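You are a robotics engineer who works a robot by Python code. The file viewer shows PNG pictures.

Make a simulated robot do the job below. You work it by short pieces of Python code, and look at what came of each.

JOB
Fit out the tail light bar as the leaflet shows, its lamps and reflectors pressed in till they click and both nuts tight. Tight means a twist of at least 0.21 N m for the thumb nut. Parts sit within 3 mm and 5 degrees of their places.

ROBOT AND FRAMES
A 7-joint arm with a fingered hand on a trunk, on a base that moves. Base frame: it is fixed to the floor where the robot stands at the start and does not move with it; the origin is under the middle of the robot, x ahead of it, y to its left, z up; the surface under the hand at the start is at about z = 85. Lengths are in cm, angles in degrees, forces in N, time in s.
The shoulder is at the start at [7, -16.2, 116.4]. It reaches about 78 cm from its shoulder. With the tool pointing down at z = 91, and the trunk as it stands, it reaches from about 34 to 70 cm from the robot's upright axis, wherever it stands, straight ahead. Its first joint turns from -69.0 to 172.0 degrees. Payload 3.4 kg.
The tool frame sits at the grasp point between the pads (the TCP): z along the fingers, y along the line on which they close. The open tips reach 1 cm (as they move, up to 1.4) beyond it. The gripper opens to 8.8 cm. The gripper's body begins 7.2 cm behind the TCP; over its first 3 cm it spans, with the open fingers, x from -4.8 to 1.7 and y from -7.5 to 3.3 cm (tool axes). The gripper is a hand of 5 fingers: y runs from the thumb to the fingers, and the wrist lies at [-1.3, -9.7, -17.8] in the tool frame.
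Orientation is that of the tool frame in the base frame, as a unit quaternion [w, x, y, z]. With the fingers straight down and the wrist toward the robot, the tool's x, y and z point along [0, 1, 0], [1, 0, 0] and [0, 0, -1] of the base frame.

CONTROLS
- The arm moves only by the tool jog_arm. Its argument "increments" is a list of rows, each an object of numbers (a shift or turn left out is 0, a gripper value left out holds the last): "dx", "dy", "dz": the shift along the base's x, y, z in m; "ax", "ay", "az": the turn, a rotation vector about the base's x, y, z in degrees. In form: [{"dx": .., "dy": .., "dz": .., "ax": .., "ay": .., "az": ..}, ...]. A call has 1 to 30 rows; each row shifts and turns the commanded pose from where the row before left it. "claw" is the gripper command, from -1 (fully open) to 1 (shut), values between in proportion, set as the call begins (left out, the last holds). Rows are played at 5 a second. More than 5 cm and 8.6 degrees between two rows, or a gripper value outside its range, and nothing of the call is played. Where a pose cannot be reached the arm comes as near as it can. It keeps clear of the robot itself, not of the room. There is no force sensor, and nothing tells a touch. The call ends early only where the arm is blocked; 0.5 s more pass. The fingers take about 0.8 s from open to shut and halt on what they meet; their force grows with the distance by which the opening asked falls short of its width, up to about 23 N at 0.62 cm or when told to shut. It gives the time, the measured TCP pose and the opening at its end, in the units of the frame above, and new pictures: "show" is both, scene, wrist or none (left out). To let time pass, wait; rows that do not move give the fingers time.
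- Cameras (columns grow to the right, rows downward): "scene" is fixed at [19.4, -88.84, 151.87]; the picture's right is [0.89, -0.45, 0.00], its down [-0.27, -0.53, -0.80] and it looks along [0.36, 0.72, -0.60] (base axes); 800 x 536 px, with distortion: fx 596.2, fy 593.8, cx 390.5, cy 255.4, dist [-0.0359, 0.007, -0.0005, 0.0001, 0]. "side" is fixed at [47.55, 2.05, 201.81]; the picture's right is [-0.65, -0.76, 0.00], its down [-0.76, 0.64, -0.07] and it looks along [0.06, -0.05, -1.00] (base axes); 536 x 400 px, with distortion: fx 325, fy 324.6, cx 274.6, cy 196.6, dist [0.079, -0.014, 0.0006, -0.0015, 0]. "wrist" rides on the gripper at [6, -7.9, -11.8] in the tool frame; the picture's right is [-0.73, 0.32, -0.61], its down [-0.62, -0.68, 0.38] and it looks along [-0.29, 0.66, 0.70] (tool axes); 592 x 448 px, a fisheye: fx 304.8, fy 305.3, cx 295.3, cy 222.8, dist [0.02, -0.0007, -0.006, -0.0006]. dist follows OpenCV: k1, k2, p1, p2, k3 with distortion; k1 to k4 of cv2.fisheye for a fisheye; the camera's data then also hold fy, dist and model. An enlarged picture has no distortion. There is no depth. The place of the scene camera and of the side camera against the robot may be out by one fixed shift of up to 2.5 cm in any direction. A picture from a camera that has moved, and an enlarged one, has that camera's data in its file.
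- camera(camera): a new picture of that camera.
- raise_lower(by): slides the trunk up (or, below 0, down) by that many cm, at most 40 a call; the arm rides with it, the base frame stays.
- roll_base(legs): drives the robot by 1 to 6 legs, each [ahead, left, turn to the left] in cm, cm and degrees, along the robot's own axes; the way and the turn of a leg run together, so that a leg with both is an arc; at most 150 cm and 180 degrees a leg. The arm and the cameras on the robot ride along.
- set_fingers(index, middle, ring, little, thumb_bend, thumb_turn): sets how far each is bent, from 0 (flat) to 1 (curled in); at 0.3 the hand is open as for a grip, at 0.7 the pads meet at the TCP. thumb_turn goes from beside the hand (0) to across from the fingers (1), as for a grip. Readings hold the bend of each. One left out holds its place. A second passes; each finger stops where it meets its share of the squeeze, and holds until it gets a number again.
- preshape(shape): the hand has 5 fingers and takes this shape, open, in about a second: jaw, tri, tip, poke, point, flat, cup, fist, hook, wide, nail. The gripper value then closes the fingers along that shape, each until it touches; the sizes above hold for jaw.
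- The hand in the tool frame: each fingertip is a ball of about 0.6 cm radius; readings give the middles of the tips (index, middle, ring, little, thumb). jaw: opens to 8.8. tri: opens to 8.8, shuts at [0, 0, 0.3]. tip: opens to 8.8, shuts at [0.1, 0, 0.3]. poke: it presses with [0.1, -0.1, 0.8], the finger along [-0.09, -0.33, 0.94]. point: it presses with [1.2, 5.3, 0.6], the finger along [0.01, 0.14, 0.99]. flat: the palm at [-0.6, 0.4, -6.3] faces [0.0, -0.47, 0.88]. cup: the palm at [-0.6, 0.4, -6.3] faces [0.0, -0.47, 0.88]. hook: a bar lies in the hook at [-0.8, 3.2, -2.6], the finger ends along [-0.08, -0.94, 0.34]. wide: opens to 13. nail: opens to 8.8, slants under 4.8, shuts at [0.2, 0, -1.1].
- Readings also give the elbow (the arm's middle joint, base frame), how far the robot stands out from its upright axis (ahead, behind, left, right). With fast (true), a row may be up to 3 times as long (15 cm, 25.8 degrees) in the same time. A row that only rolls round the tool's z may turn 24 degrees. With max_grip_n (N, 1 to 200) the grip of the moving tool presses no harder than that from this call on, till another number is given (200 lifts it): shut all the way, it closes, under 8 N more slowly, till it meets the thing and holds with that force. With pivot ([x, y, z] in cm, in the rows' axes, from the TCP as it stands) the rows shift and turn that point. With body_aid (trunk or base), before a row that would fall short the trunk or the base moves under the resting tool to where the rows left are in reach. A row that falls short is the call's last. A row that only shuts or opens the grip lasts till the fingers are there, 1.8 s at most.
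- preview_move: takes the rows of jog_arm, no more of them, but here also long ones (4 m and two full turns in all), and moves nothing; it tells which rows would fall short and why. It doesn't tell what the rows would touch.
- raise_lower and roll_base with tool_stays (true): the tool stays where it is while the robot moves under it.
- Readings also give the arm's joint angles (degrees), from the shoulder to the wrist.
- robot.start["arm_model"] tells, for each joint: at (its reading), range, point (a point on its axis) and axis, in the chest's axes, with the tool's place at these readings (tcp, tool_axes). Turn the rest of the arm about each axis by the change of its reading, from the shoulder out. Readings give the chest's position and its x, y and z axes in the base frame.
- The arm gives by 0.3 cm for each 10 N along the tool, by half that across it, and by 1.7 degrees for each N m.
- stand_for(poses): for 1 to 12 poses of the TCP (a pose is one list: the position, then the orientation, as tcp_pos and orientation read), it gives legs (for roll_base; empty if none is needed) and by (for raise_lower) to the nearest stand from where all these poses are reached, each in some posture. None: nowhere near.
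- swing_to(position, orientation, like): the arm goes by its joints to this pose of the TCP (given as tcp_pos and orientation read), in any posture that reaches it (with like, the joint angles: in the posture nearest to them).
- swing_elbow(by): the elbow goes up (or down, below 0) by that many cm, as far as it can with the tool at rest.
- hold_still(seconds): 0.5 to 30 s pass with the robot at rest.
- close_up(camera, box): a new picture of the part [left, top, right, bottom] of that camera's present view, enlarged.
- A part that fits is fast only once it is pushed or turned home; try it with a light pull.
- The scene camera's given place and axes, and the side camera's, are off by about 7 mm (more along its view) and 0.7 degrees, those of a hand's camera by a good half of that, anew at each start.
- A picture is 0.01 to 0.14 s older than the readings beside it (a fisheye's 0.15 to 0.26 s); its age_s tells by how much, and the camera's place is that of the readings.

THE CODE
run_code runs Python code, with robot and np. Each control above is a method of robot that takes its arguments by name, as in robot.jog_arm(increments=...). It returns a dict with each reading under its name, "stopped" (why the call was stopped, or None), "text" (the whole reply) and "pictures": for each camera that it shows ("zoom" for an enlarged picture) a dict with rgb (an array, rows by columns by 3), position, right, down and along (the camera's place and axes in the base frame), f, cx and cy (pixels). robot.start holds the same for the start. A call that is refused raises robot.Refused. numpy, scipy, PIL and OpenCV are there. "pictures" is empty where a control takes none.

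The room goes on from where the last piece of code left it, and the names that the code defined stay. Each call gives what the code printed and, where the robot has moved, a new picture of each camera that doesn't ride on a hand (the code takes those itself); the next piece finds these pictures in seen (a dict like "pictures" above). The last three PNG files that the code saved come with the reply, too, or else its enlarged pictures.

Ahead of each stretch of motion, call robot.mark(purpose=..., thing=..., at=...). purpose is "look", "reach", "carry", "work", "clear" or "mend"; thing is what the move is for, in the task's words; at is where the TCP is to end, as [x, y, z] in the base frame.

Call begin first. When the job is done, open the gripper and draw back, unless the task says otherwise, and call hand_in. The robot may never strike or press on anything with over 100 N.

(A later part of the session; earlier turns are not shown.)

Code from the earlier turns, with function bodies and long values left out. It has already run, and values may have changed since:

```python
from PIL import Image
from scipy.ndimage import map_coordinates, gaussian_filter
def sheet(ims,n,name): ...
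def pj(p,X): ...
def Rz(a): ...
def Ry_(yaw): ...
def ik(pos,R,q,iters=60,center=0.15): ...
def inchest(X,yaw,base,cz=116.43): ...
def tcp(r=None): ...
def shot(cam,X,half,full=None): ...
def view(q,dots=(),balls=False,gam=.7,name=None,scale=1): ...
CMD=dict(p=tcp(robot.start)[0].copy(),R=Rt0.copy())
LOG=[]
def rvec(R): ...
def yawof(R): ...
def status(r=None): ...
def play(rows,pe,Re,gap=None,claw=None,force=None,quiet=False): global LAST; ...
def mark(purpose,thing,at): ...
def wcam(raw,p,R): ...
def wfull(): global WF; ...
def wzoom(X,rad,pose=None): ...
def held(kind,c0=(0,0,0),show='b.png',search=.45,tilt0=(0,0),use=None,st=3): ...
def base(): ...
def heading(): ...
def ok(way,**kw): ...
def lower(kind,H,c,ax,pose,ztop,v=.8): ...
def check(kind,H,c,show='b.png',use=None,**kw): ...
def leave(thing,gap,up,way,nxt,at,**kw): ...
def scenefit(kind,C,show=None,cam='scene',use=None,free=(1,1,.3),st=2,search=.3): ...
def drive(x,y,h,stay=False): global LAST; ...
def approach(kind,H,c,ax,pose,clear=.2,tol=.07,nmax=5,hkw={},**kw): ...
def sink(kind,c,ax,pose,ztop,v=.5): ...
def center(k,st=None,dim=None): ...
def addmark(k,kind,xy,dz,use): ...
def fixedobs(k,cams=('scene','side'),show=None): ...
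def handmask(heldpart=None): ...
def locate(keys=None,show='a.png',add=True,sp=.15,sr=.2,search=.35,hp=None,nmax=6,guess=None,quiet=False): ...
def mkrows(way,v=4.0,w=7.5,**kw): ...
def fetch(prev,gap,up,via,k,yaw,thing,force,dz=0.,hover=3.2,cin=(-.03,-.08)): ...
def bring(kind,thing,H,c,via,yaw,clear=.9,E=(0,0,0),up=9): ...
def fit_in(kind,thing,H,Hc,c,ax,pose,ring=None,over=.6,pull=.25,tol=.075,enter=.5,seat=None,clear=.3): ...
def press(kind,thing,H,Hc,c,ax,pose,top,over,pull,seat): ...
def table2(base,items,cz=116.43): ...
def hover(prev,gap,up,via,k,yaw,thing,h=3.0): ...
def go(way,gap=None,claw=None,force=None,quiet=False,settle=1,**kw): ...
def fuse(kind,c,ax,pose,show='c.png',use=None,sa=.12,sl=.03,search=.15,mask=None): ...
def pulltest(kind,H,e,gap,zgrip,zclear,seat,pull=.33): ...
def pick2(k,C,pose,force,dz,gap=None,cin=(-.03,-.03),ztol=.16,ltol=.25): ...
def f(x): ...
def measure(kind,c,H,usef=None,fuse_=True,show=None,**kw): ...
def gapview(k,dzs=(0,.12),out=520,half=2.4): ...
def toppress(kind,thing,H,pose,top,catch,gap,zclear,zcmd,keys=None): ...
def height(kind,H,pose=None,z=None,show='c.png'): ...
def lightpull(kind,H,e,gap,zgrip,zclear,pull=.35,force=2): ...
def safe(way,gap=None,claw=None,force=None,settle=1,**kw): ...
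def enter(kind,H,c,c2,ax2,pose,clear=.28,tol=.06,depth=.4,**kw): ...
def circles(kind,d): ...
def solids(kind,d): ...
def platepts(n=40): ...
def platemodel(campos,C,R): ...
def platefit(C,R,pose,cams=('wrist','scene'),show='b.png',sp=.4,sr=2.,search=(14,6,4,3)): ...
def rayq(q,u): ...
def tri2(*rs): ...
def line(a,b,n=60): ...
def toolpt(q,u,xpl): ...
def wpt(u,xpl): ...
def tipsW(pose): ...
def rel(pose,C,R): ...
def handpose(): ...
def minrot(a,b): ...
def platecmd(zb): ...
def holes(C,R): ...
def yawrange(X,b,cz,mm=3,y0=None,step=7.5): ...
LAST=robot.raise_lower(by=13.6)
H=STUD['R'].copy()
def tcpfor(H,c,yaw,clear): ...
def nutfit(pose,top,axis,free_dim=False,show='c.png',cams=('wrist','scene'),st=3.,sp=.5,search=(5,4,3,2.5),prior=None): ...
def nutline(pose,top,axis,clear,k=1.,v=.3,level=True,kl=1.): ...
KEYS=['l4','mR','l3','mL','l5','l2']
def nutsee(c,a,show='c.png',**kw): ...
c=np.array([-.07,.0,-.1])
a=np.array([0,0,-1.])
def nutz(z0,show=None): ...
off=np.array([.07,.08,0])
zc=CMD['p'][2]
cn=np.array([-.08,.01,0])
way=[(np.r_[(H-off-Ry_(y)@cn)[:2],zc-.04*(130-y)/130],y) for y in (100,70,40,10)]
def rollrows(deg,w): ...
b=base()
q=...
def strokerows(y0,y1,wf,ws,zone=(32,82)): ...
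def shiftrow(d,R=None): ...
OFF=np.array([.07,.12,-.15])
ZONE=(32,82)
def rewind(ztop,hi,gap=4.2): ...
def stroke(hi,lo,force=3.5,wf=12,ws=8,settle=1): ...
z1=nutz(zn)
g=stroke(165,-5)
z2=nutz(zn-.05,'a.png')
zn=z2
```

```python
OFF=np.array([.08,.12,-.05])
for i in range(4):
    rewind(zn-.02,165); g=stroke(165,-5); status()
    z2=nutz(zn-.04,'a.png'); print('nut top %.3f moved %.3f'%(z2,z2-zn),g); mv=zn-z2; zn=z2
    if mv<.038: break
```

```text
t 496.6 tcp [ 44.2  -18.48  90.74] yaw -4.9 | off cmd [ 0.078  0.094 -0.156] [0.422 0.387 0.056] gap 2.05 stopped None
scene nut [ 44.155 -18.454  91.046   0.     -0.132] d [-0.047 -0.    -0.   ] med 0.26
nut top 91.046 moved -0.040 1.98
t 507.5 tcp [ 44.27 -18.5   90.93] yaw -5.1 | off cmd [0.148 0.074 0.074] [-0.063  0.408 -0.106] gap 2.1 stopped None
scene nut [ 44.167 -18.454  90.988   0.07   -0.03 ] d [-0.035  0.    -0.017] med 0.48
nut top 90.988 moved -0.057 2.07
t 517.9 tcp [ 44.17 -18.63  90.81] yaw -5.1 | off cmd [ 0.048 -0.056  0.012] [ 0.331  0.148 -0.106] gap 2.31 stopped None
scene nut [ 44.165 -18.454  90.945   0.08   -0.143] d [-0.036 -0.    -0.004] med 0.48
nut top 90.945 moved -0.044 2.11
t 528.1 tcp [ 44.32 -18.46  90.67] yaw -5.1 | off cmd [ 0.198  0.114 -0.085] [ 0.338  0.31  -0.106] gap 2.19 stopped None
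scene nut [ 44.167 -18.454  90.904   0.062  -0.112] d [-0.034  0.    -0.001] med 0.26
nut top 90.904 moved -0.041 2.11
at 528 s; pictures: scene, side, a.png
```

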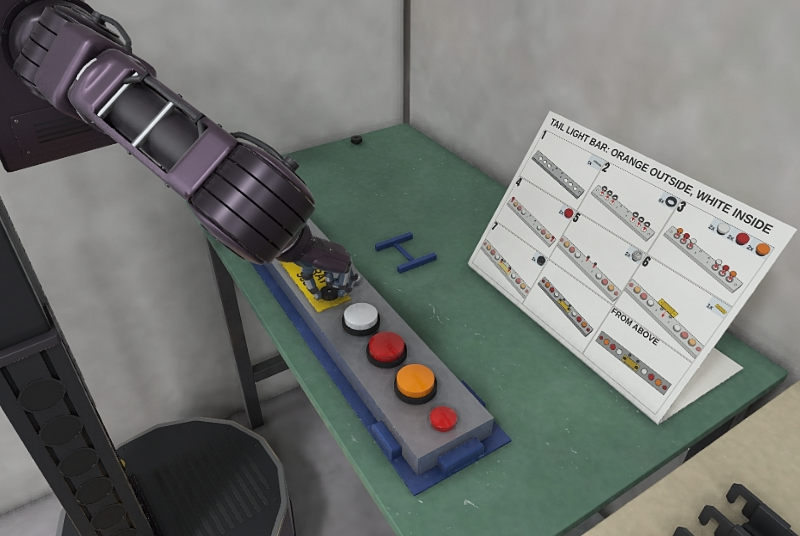

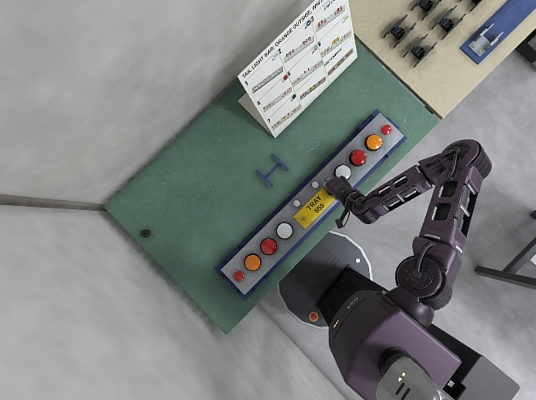

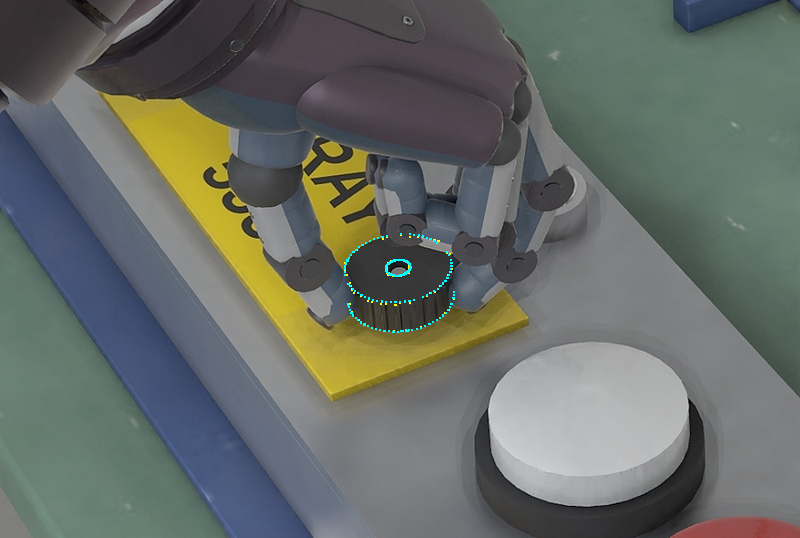

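```python
for i in range(3):
    rewind(zn-.02,165); g=stroke(165,-5); status()
    z2=nutz(zn-.04,'a.png'); print('nut top %.3f moved %.3f'%(z2,z2-zn),g); mv=zn-z2; zn=z2
    if mv<.034 or zn<90.81: break
```

```text
t 538.8 tcp [ 44.08 -18.43  90.74] yaw -5.1 | off cmd [-0.042  0.144  0.026] [ 0.176  0.317 -0.106] gap 2.25 stopped None
scene nut [ 44.168 -18.454  90.871   0.008  -0.198] d [-0.033 -0.     0.007] med 0.47
nut top 90.871 moved -0.033 2.28
at 539 s; pictures: scene, side, a.png
```

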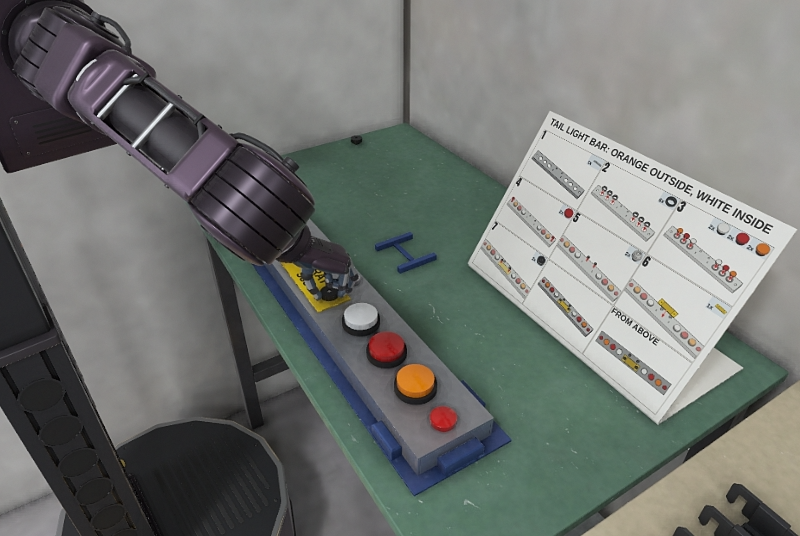

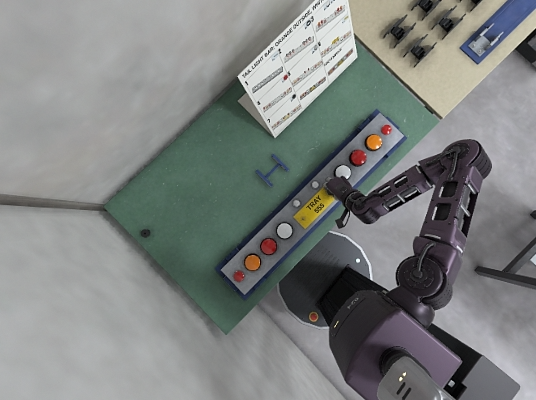

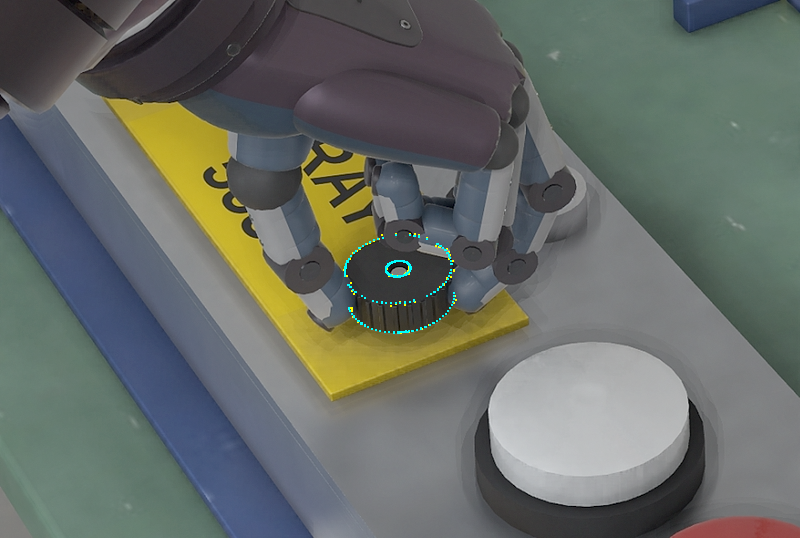

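```python
print([(r['t'],r['fingertips'][0],r['fingertips'][1],r['fingertips'][4]) for c_,r in LOG[-12:] if r['finger_gap']<3])
def ribprofile(ztop,cam='scene',pose=None,q=None):
    C=np.r_[H[:2]+NXY,ztop]
    if q is None: q=shot('scene',C-[0,0,.5],3) if cam=='scene' else wcam(wzoom(C,2.,pose),*pose)
    az=np.degrees(np.arctan2(*(q['position']-C)[[1,0]])); A=az+np.arange(-60,60,.25); Z=np.linspace(-.2,-.85,24)
    X=C+np.stack([1.42*np.cos(np.radians(A))[None]+0*Z[:,None],1.42*np.sin(np.radians(A))[None]+0*Z[:,None],Z[:,None]+0*A[None]],-1)
    U=pj(q,X.reshape(-1,3)); im=q['rgb'].astype(np.float32).mean(2); V=map_coordinates(im,[U[:,1],U[:,0]],order=1).reshape(len(Z),-1)
    return A,V
NXY=np.array([-.035,0.])
A,V=ribprofile(zn); Image.fromarray(np.clip(V*4,0,255).astype(np.uint8)).resize((960,120)).save('a.png')
prof=V.mean(0); prof=prof-gaussian_filter(prof,30); m=np.abs(A-A.mean())<42
for n in range(18,29): print(n,np.round(np.abs((prof*np.exp(1j*n*np.radians(A)))[m].mean()),2),end='; ')
pose=locate(keys=KEYS,hp=('nut',c),show=None,add=False)
raw=wzoom(np.r_[H[:2],zn],1.6,pose); view(wcam(raw,*pose),name='b.png',gam=.5,scale=1.4)
```

```text
[(503.3, [0.82, 1.47, 0.43], [-0.75, 1.71, 0.27], [0.02, -1.7, 0.21]), (507.5, [0.82, 1.63, 0.45], [-0.75, 1.71, 0.27], [0.2, -1.77, 0.19]), (513.6, [0.73, 1.57, 0.29], [-0.7, 1.54, 0.35], [-0.02, -1.8, 0.35]), (517.9, [0.83, 1.61, 0.28], [-0.72, 1.5, 0.43], [0.03, -1.91, 0.21]), (523.9, [0.75, 1.48, 0.32], [-0.72, 1.51, 0.4], [-0.06, -1.81, 0.25]), (528.1, [0.75, 1.48, 0.32], [-0.72, 1.51, 0.4], [-0.07, -1.93, 0.21]), (534.3, [0.86, 1.68, 0.27], [-0.8, 1.7, 0.43], [0.05, -1.81, 0.14]), (538.8, [0.71, 1.62, 0.29], [-0.8, 1.6, 0.26], [0.05, -1.81, 0.14])]
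18 0.64; 19 1.11; 20 1.42; 21 1.43; 22 1.09; 23 0.61; 24 0.86; 25 1.53; 26 1.99; 27 2.05; 28 1.7; locate [ 0.12 -0.06 -0.08] [('l4', 20, 0.26), ('mR', 158, 0.49), ('mL', 158, 0.28)]
true-cmd [ 0.074  0.086 -0.055] [ 0.3  0.4 -0.2]
at 539 s; pictures: a.png, b.png
```

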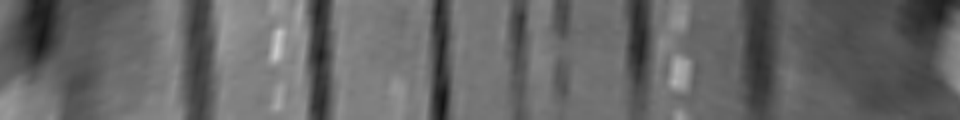

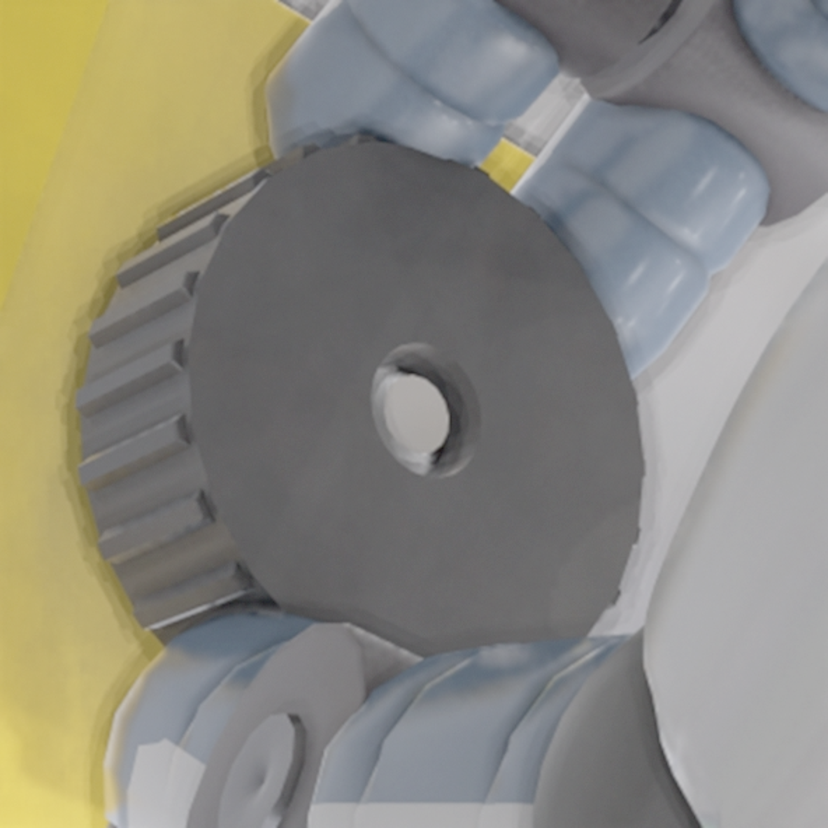

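```python
def phase_of(A,V,half=42):
    G=np.abs(np.gradient(gaussian_filter(np.log(V+8),(1.5,1.2)),axis=1)); g=np.median(G,axis=0); g=g/(gaussian_filter(g,40)+1e-6)
    w=np.clip(1-((A-A.mean())/half)**2,0,1); g=g-(g*w).sum()/w.sum(); z=(g*w*np.exp(1j*24*np.radians(A))).sum()/w.sum()
    return np.degrees(np.angle(z))/24%15,abs(z)
def ribs_scene(z): return phase_of(*ribprofile(z))
def ribs_hand(c0=(-.05,-.03,-.2)):
    wfull(); c1,a1=held('nut',np.array(c0),show=None,search=.3,st=.7); p,R=tcp(); raw=wzoom(p+R@c1,1.7); q=wcam(raw,np.zeros(3),np.eye(3))
    A=np.arange(-45,50,.25); Z=np.linspace(.2,.85,24)
    X=c1+np.stack([1.42*np.cos(np.radians(A))[None]+0*Z[:,None],1.42*np.sin(np.radians(A))[None]+0*Z[:,None],Z[:,None]+0*A[None]],-1)
    U=pj(q,X.reshape(-1,3)); V=map_coordinates(q['rgb'].astype(np.float32).mean(2),[U[:,1],U[:,0]],order=1).reshape(len(Z),-1)
    m=A<25; ph=phase_of(A[m],V[:,m],35); return ph,c1,view(q,gam=.5)
print('scene phase now',ribs_scene(zn))
rewind(zn-.02,165); print('scene phase after rewind',ribs_scene(zn))
play([{}],CMD['p'],CMD['R'],claw=1.,force=3.5,quiet=True); h0=ribs_hand(); s0=ribs_scene(zn)
play(strokerows(165,-5,12,8,ZONE)+[{}]*2,CMD['p'],Ry_(-5)); h1=ribs_hand(); print(LAST['fingertips'])
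z2=nutz(zn-.04); print('nut top %.3f moved %.3f'%(z2,z2-zn)); zn=z2
print('hand phases',h0[0],h1[0],'scene',s0,ribs_scene(zn),'expected scene change',(-170)%15)
sheet([h0[2],h1[2]],2,'a.png')
```

```text
scene phase now (np.float64(4.64055080501304), np.float64(0.4042690806789985))
scene phase after rewind (np.float64(4.013598765068935), np.float64(0.4321921788126659))
held [-0.045  0.045 -0.307 -0.273 -0.045] n 158 med 0.91
t 549.3 tcp [ 44.18 -18.47  90.69] yaw -4.9 | off cmd [0.058 0.104 0.009] [0.345 0.472 0.056] gap 2.13 stopped None
held [-0.012  0.011 -0.236  0.073 -0.349] n 139 med 0.86
[[0.72, 1.5, 0.28], [-0.74, 1.64, 0.32], [-2.07, -0.55, -5.18], [-3.1, -0.46, -5.58], [0.09, -1.85, 0.21]]
scene nut [ 44.169 -18.454  90.818  -0.148  -0.037] d [-0.032  0.    -0.013] med 0.5
nut top 90.818 moved -0.053
hand phases (np.float64(10.006604687820028), np.float64(0.1399563050376643)) (np.float64(13.97090587883186), np.float64(0.08835929949235846)) scene (np.float64(4.14011518744701), np.float64(0.42742188773093787)) (np.float64(8.312973054256336), np.float64(0.3454438262093847)) expected scene change 10
at 549 s; pictures: scene, side, a.png
```

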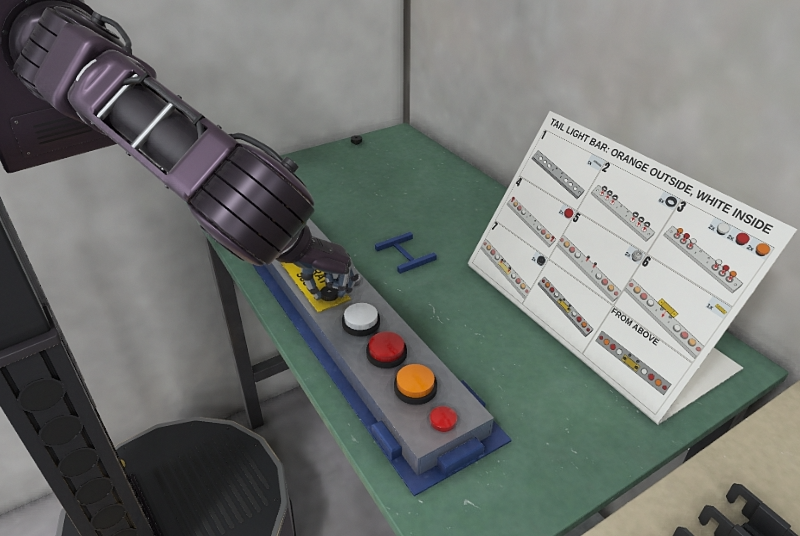

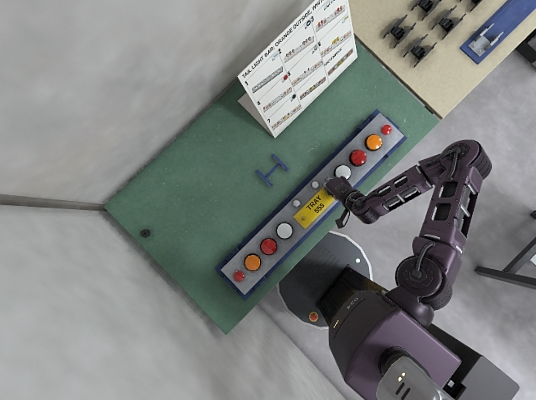

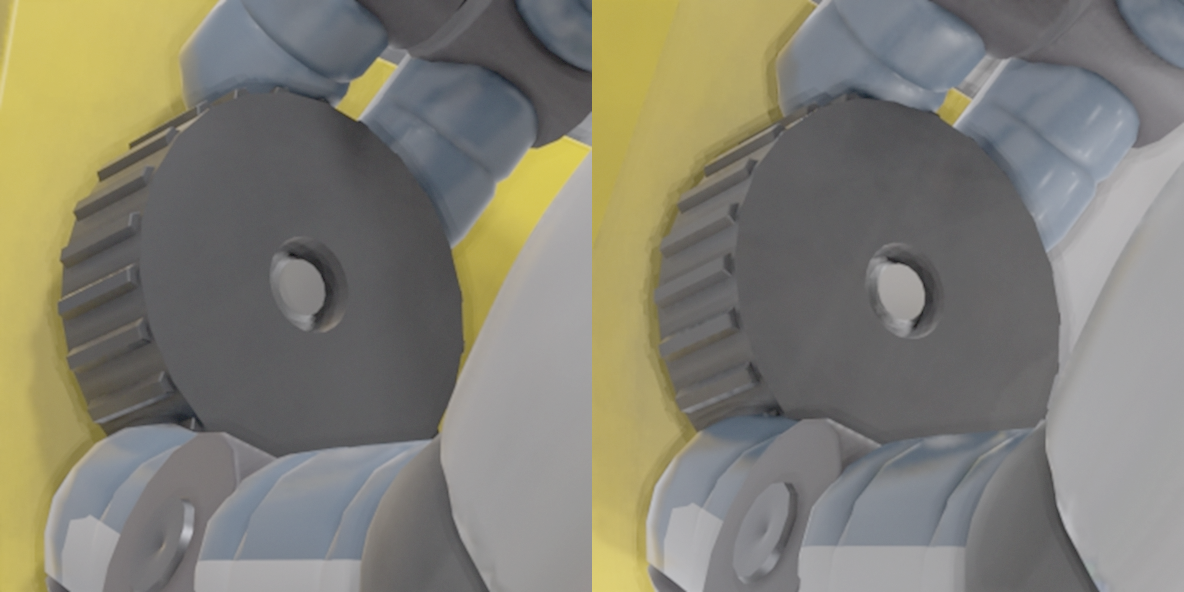

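```python
s0=ribs_scene(zn)
rewind(zn-.02,165); g=stroke(165,-5,settle=2); status(); print(LAST['fingertips'])
z2=nutz(zn-.03,'a.png'); print('nut top %.3f moved %.3f'%(z2,z2-zn)); zn=z2
print('scene',s0,ribs_scene(zn)); h1=ribs_hand(); h1[2].save('b.png')
```

```text
t 560.1 tcp [ 44.18 -18.57  90.57] yaw -5.1 | off cmd [ 0.058  0.004 -0.058] [ 0.176  0.317 -0.106] gap 1.99 stopped None
[[0.91, 1.64, 0.45], [-0.73, 1.57, 0.24], [-2.16, -0.43, -5.18], [-3.04, -0.62, -5.58], [0.03, -1.81, 0.3]]
scene nut [ 44.162 -18.454  90.765   0.039  -0.026] d [-0.039  0.    -0.023] med 0.49
nut top 90.765 moved -0.053
scene (np.float64(8.306165576002392), np.float64(0.3487700094293773)) (np.float64(4.073909758275346), np.float64(0.43066506222208306))
held [ 0.103  0.022 -0.215 -0.068 -0.12 ] n 152 med 0.84
at 560 s; pictures: scene, side, a.png, b.png
```

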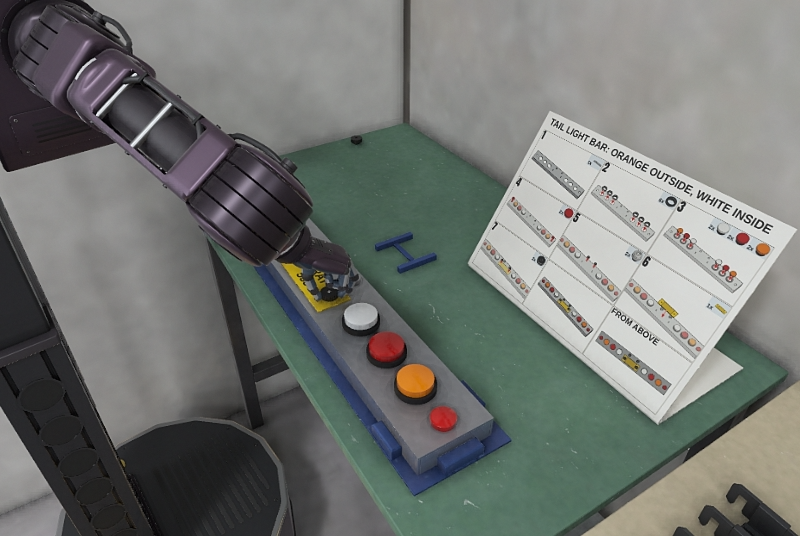

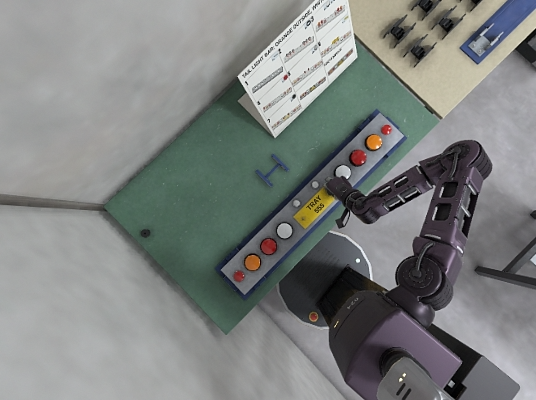

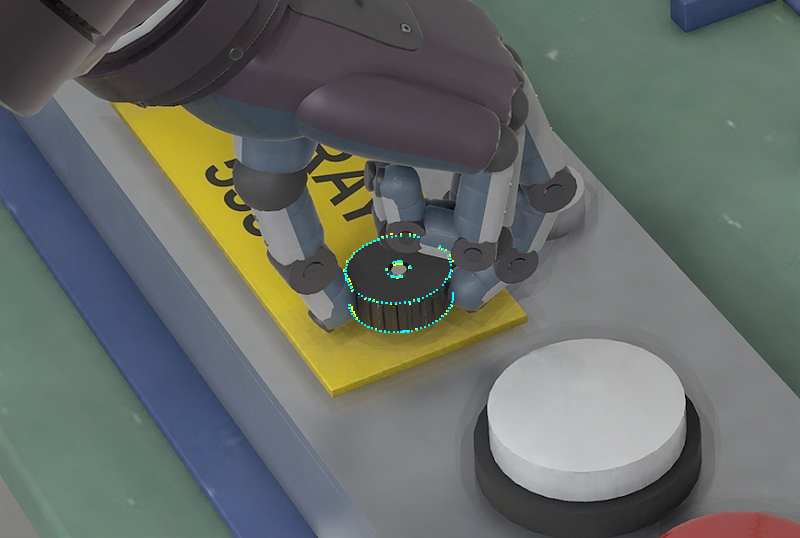

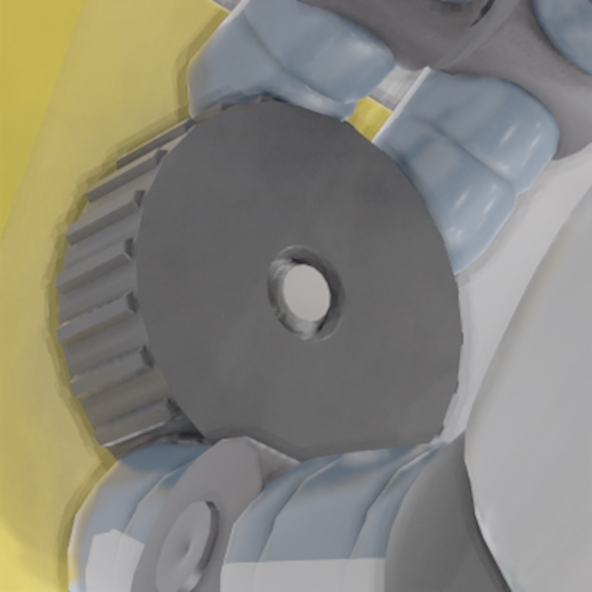

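```python
def turn(deg,w=8,settle=2,**kw):
    y0=yawof(CMD['R']); rows=rollrows(-deg,w)
    return play(rows+[{}]*settle,CMD['p'],Rz(-deg)@CMD['R'],quiet=True,**kw)
def wrap15(x): return (x+7.5)%15-7.5
def report(tag=''):
    p,R=tcp(); T=np.array(LAST['fingertips'])[[0,1,4]]; ph=ribs_scene(zn)
    print(tag,'t',LAST['t'],'yaw cmd %.1f lag %.2f'%(yawof(CMD['R']),rvec(R@CMD['R'].T)[2]),'gap',LAST['finger_gap'],'tips x',T[:,0],'y',T[:,1],'rib %.1f (%.2f)'%ph); return ph[0]
rewind(zn-.01,165); ph=report('open')
play([{}],CMD['p'],CMD['R'],claw=1.,force=3.5,quiet=True); ph=report('shut')
for i in range(3):
    turn(37.5); p2=report('turned'); slip=wrap15(p2-ph+37.5); print('   slip',round(slip,1)); ph=p2
    if abs(slip)>2.5: break
z2=nutz(zn-.01,'a.png'); print('nut top %.3f moved %.3f'%(z2,z2-zn)); zn=z2
```

```text
open t 564.8 yaw cmd 165.0 lag -0.27 gap 4.25 tips x [ 0.83 -0.67 -0.04] y [ 2.68  2.71 -2.69] rib 4.4 (0.46)
shut t 566.1 yaw cmd 165.0 lag -0.11 gap 2.13 tips x [ 0.76 -0.73 -0.02] y [ 1.61  1.7  -1.81] rib 4.3 (0.44)
turned t 568.1 yaw cmd 127.5 lag -0.05 gap 1.89 tips x [ 0.71 -0.73 -0.19] y [ 1.48  1.7  -1.76] rib 2.7 (0.48)
   slip 5.9
scene nut [ 44.165 -18.454  90.754  -0.112   0.074] d [-0.037  0.    -0.   ] med 0.49
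nut top 90.754 moved -0.010
at 568 s; pictures: scene, side, a.png
```

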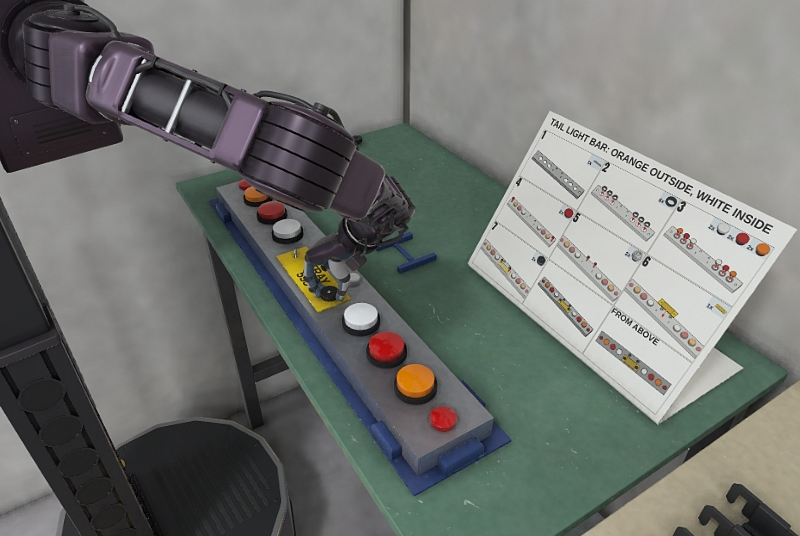

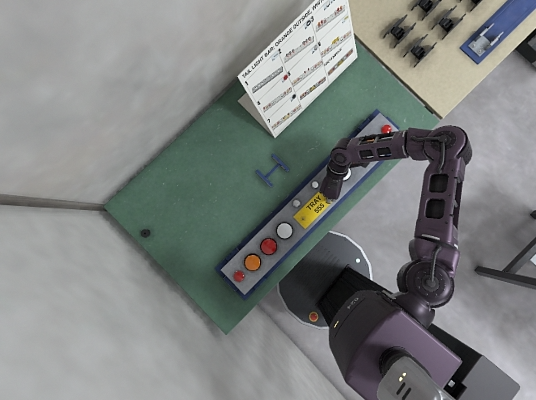

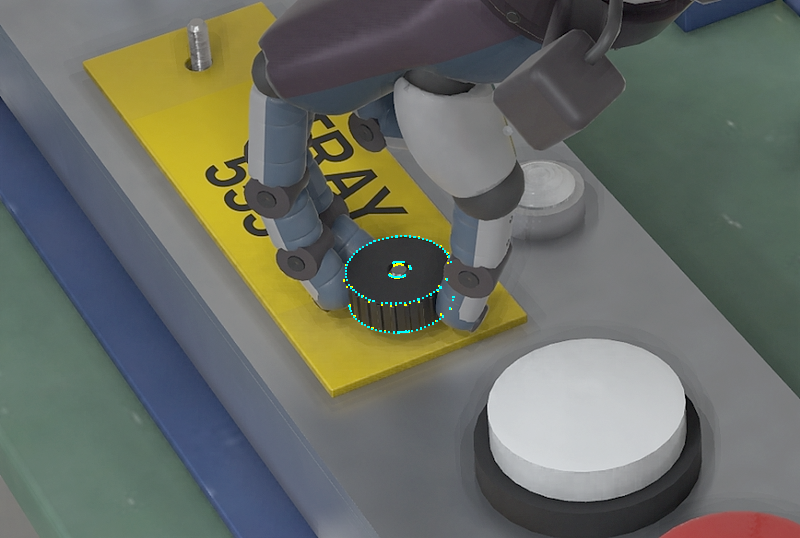

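```python
turn(7,w=3); p2=report('turned'); print('nut turned',-wrap15(p2-ph)); ph=p2
```

```text
turned t 569.4 yaw cmd 120.5 lag -0.01 gap 1.9 tips x [ 0.71 -0.73  0.1 ] y [ 1.48  1.7  -1.82] rib 10.9 (0.49)
nut turned 6.82317471370032
at 569 s; pictures: scene, side, 1699_zoom.png
```

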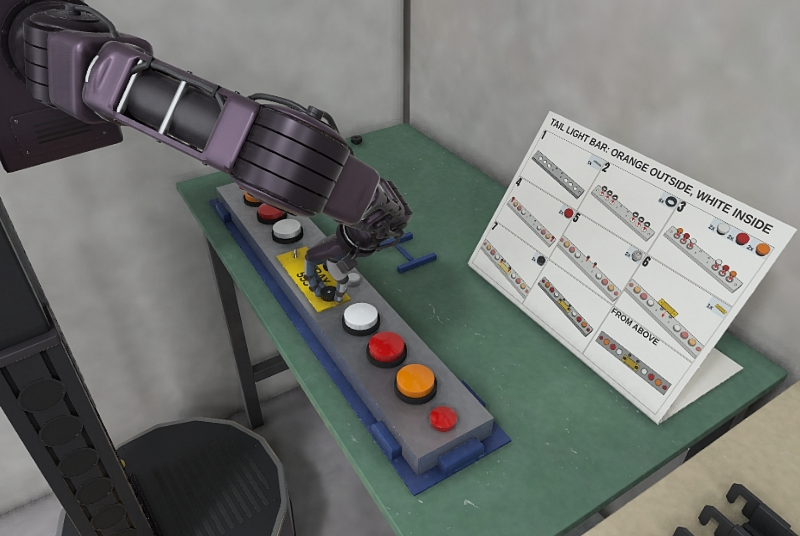

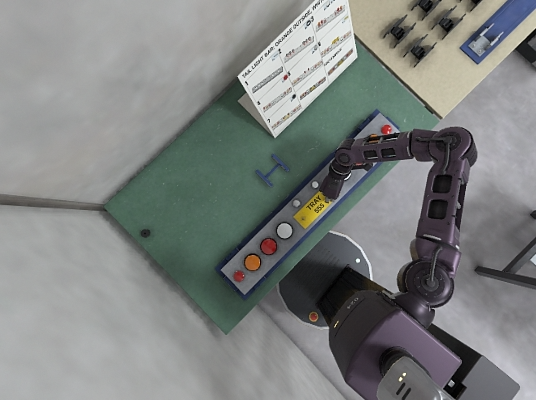

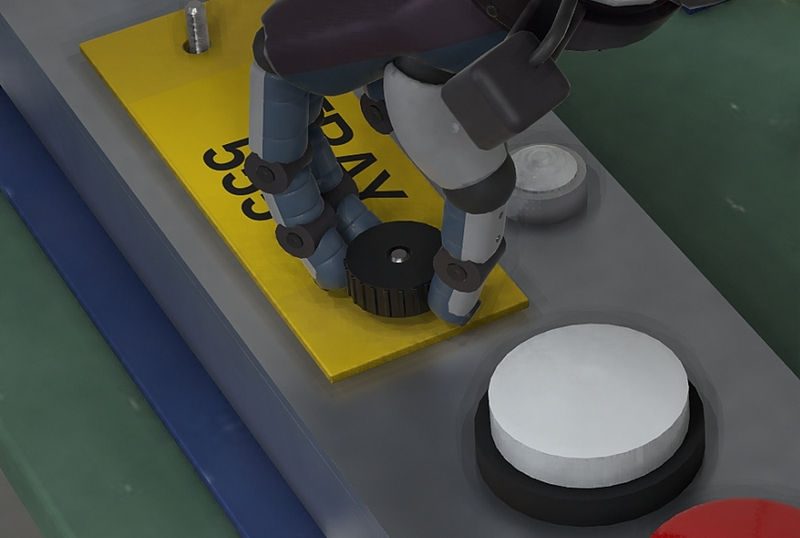

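```python
play(strokerows(120.5,0,12,8,ZONE)+[{}]*2,CMD['p'],Ry_(0),quiet=True); p2=report('turned'); print('slip mod 15',wrap15(p2-ph+120.5)); ph=p2
z2=nutz(zn-.02,'a.png'); print('nut top %.3f moved %.3f'%(z2,z2-zn)); zn=z2; ph=report()
turn(7,w=3); p2=report('turned'); print('nut turned',-wrap15(p2-ph)); ph=p2
h1=ribs_hand(); h1[2].save('b.png')
```

```text
turned t 573.2 yaw cmd 0.0 lag -0.16 gap 2.07 tips x [ 0.77 -0.74 -0.02] y [ 1.6   1.43 -1.75] rib 0.5 (0.44)
slip mod 15 5.097830920528963
scene nut [ 44.152 -18.454  90.746  -0.108   0.127] d [-0.05   0.     0.012] med 0.47
nut top 90.746 moved -0.008
 t 573.2 yaw cmd 0.0 lag -0.16 gap 2.07 tips x [ 0.77 -0.74 -0.02] y [ 1.6   1.43 -1.75] rib 0.5 (0.43)
turned t 574.4 yaw cmd -7.0 lag 0.11 gap 2.06 tips x [ 0.82 -0.7  -0.23] y [ 1.54  1.62 -1.77] rib 0.5 (0.44)
nut turned 0.061513354730707626
held [ 0.068 -0.    -0.209 -0.241  0.114] n 141 med 0.62
at 574 s; pictures: scene, side, a.png, b.png
```

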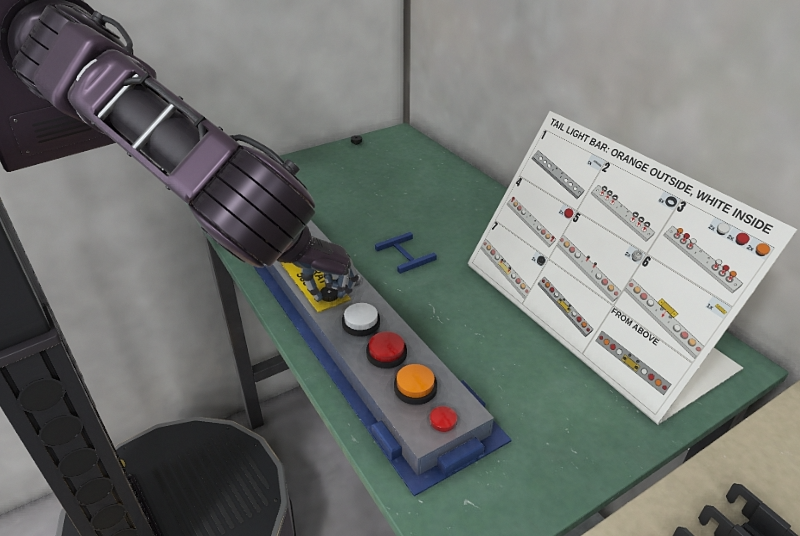

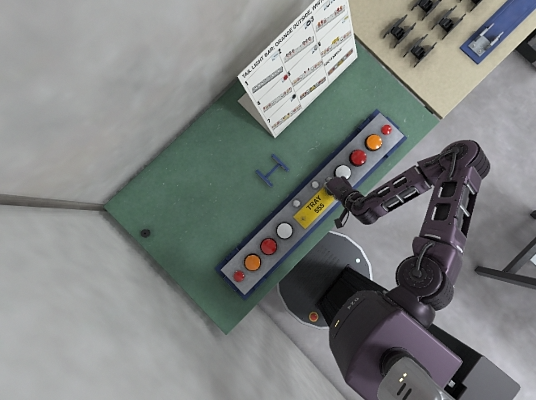

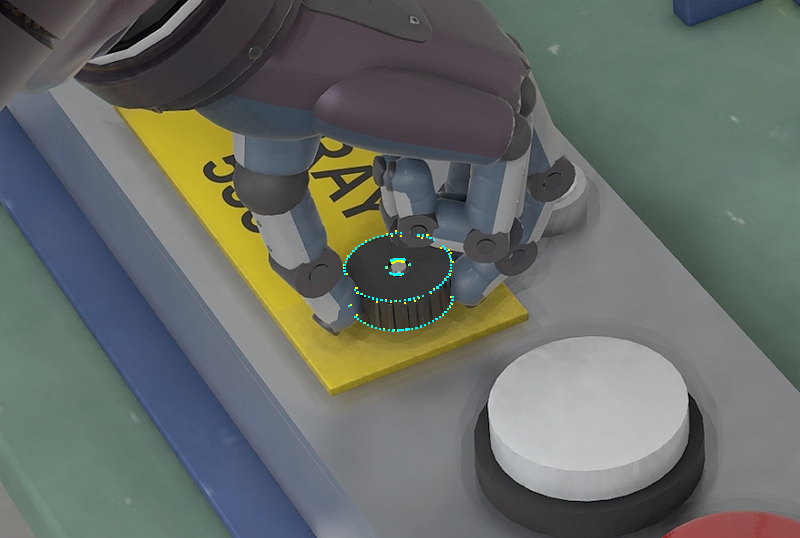

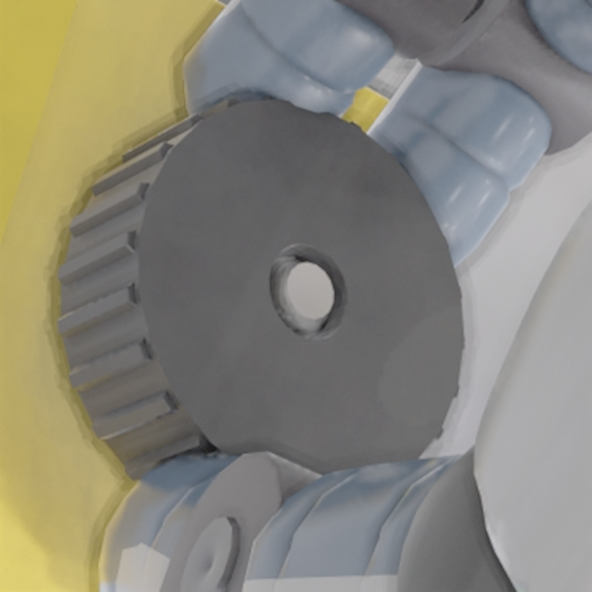

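```python
def trueyaw():
    import io,contextlib
    with contextlib.redirect_stdout(io.StringIO()): ps=locate(keys=KEYS,hp=('nut',np.array([0,0,-.22])),show=None,add=False,sr=.6)
    return rvec(ps[1]@CMD['R'].T).round(2),(ps[0]-CMD['p']).round(2)
mark('work','thumb nut',np.r_[H[:2],zn-.22])
rewind(zn,150); play([{}],CMD['p'],CMD['R'],quiet=True); ph=report('open'); print(trueyaw())
play([{}]*3,CMD['p'],CMD['R'],claw=1.,force=14,quiet=True); p2=report('shut'); print('nut turned',-wrap15(p2-ph),trueyaw()); ph=p2; tot=0
for i in range(4):
    turn(7,w=3); p2=report('turned'); d=(ph-p2+3)%15-3; tot+=d; print('   nut turned %.1f total %.1f'%(d,tot),trueyaw()); ph=p2
    if d<1: break
h1=ribs_hand(); h1[2].save('b.png')
```

```text
open t 579.1 yaw cmd 150.0 lag -0.16 gap 4.25 tips x [ 0.68 -0.74  0.04] y [ 2.73  2.71 -2.82] rib 0.9 (0.40)
(array([-0.02, -0.23, -0.15]), array([ 0.09,  0.19, -0.08]))
shut t 581.2 yaw cmd 150.0 lag -0.41 gap 1.83 tips x [ 0.65 -0.65  0.  ] y [ 1.55  1.36 -1.72] rib 1.0 (0.41)
nut turned -0.04228583921641427 (array([-0.03, -0.18, -0.35]), array([ 0.08,  0.22, -0.08]))
turned t 582.5 yaw cmd 143.0 lag -0.02 gap 1.76 tips x [ 0.82 -0.7  -0.21] y [ 1.37  1.49 -1.68] rib 1.2 (0.46)
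   nut turned -0.2 total -0.2 (array([-0.02, -0.15,  0.01]), array([ 0.08,  0.19, -0.1 ]))
held [ 0.021 -0.011 -0.22  -0.173  0.129] n 135 med 0.68
at 583 s; pictures: scene, side, b.png
```

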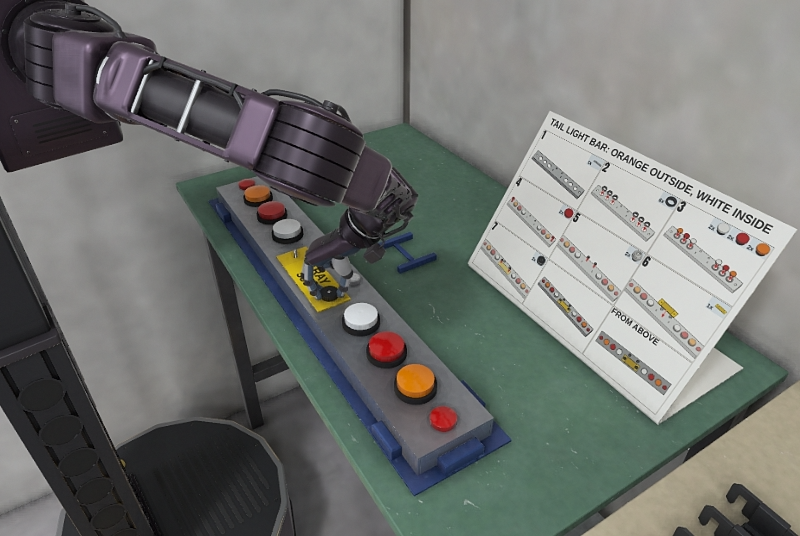

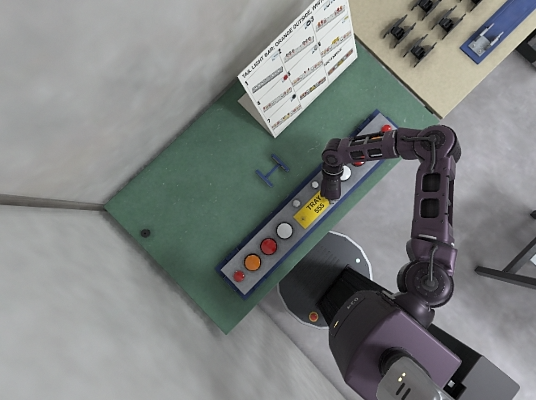

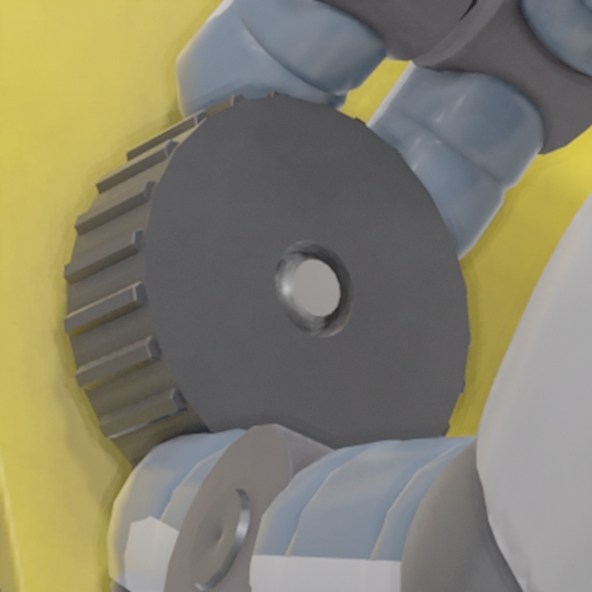

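```python
for i in range(3):
    turn(7,w=3); p2=report('turned'); d=(ph-p2+3)%15-3; tot+=d; print('   nut turned %.1f total %.1f'%(d,tot),trueyaw()); ph=p2
h1=ribs_hand(); h1[2].save('b.png')
```

```text
turned t 584.0 yaw cmd 136.0 lag 0.05 gap 1.77 tips x [ 0.82 -0.7  -0.21] y [ 1.37  1.49 -1.68] rib 15.0 (0.49)
   nut turned 1.3 total 1.0 (array([-0.11, -0.29,  0.03]), array([ 0.07,  0.21, -0.08]))
turned t 585.5 yaw cmd 129.0 lag 0.15 gap 1.81 tips x [ 0.82 -0.7  -0.13] y [ 1.37  1.49 -1.69] rib 7.1 (0.47)
   nut turned 7.9 total 8.9 (array([-0.23,  0.01,  0.23]), array([ 0.1 ,  0.19, -0.1 ]))
turned t 586.8 yaw cmd 122.0 lag 0.41 gap 1.81 tips x [ 0.82 -0.76 -0.13] y [ 1.37  1.4  -1.69] rib 0.3 (0.57)
   nut turned 6.8 total 15.7 (array([-0.02, -0.11,  0.36]), array([ 0.15,  0.22, -0.11]))
held [ 0.075 -0.005 -0.219 -0.13   0.149] n 135 med 0.6
at 587 s; pictures: scene, side, b.png
```

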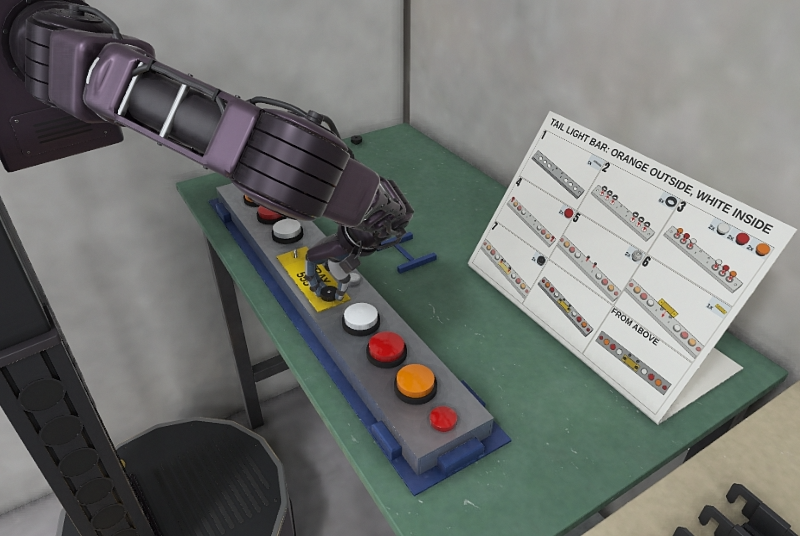

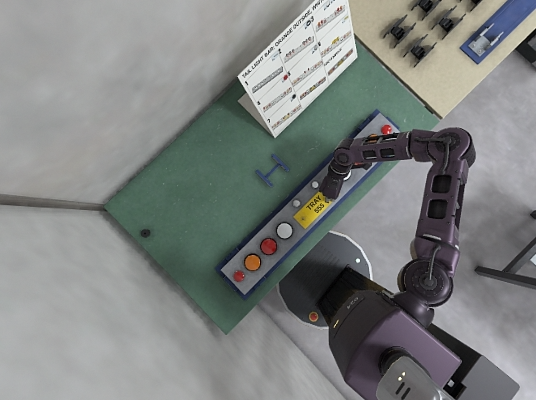

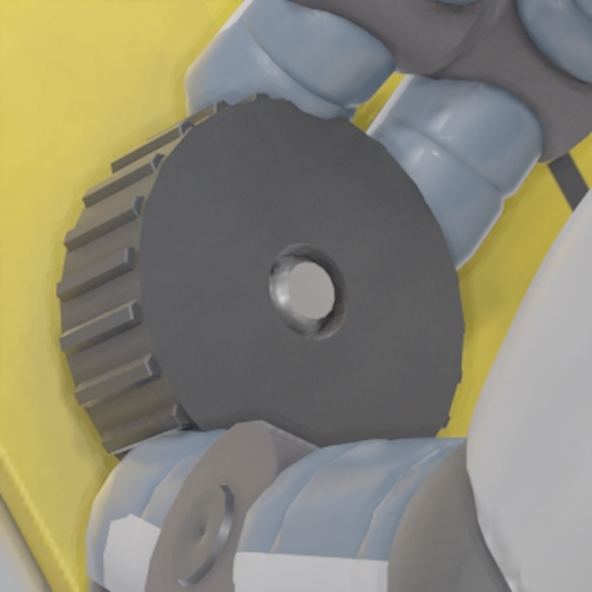

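```python
for i in range(3):
    turn(7,w=3); p2=report('turned'); d=(ph-p2+3)%15-3; tot+=d; ty=trueyaw(); print('   nut turned %.1f total %.1f'%(d,tot),ty); ph=p2
    if d<2.5 or ty[0][2]>.65: break
h1=ribs_hand(); h1[2].save('b.png')
```

```text
turned t 588.1 yaw cmd 115.0 lag 0.29 gap 1.81 tips x [ 0.82 -0.72 -0.13] y [ 1.37  1.53 -1.69] rib 10.1 (0.52)
   nut turned 5.2 total 20.9 (array([-0.26,  0.09,  0.35]), array([ 0.16,  0.18, -0.07]))
turned t 589.4 yaw cmd 108.0 lag 0.64 gap 1.81 tips x [ 0.82 -0.72 -0.14] y [ 1.37  1.53 -1.74] rib 6.7 (0.60)
   nut turned 3.4 total 24.3 (array([-0.29, -0.2 ,  0.52]), array([ 0.14,  0.15, -0.07]))
turned t 590.8 yaw cmd 101.0 lag 0.71 gap 1.76 tips x [ 0.83 -0.83 -0.29] y [ 1.43  1.5  -1.68] rib 2.8 (0.58)
   nut turned 3.9 total 28.2 (array([-0.03,  0.12,  0.71]), array([ 0.11,  0.12, -0.08]))
held [ 0.005  0.035 -0.224 -0.072 -0.049] n 143 med 0.51
at 591 s; pictures: scene, side, b.png
```

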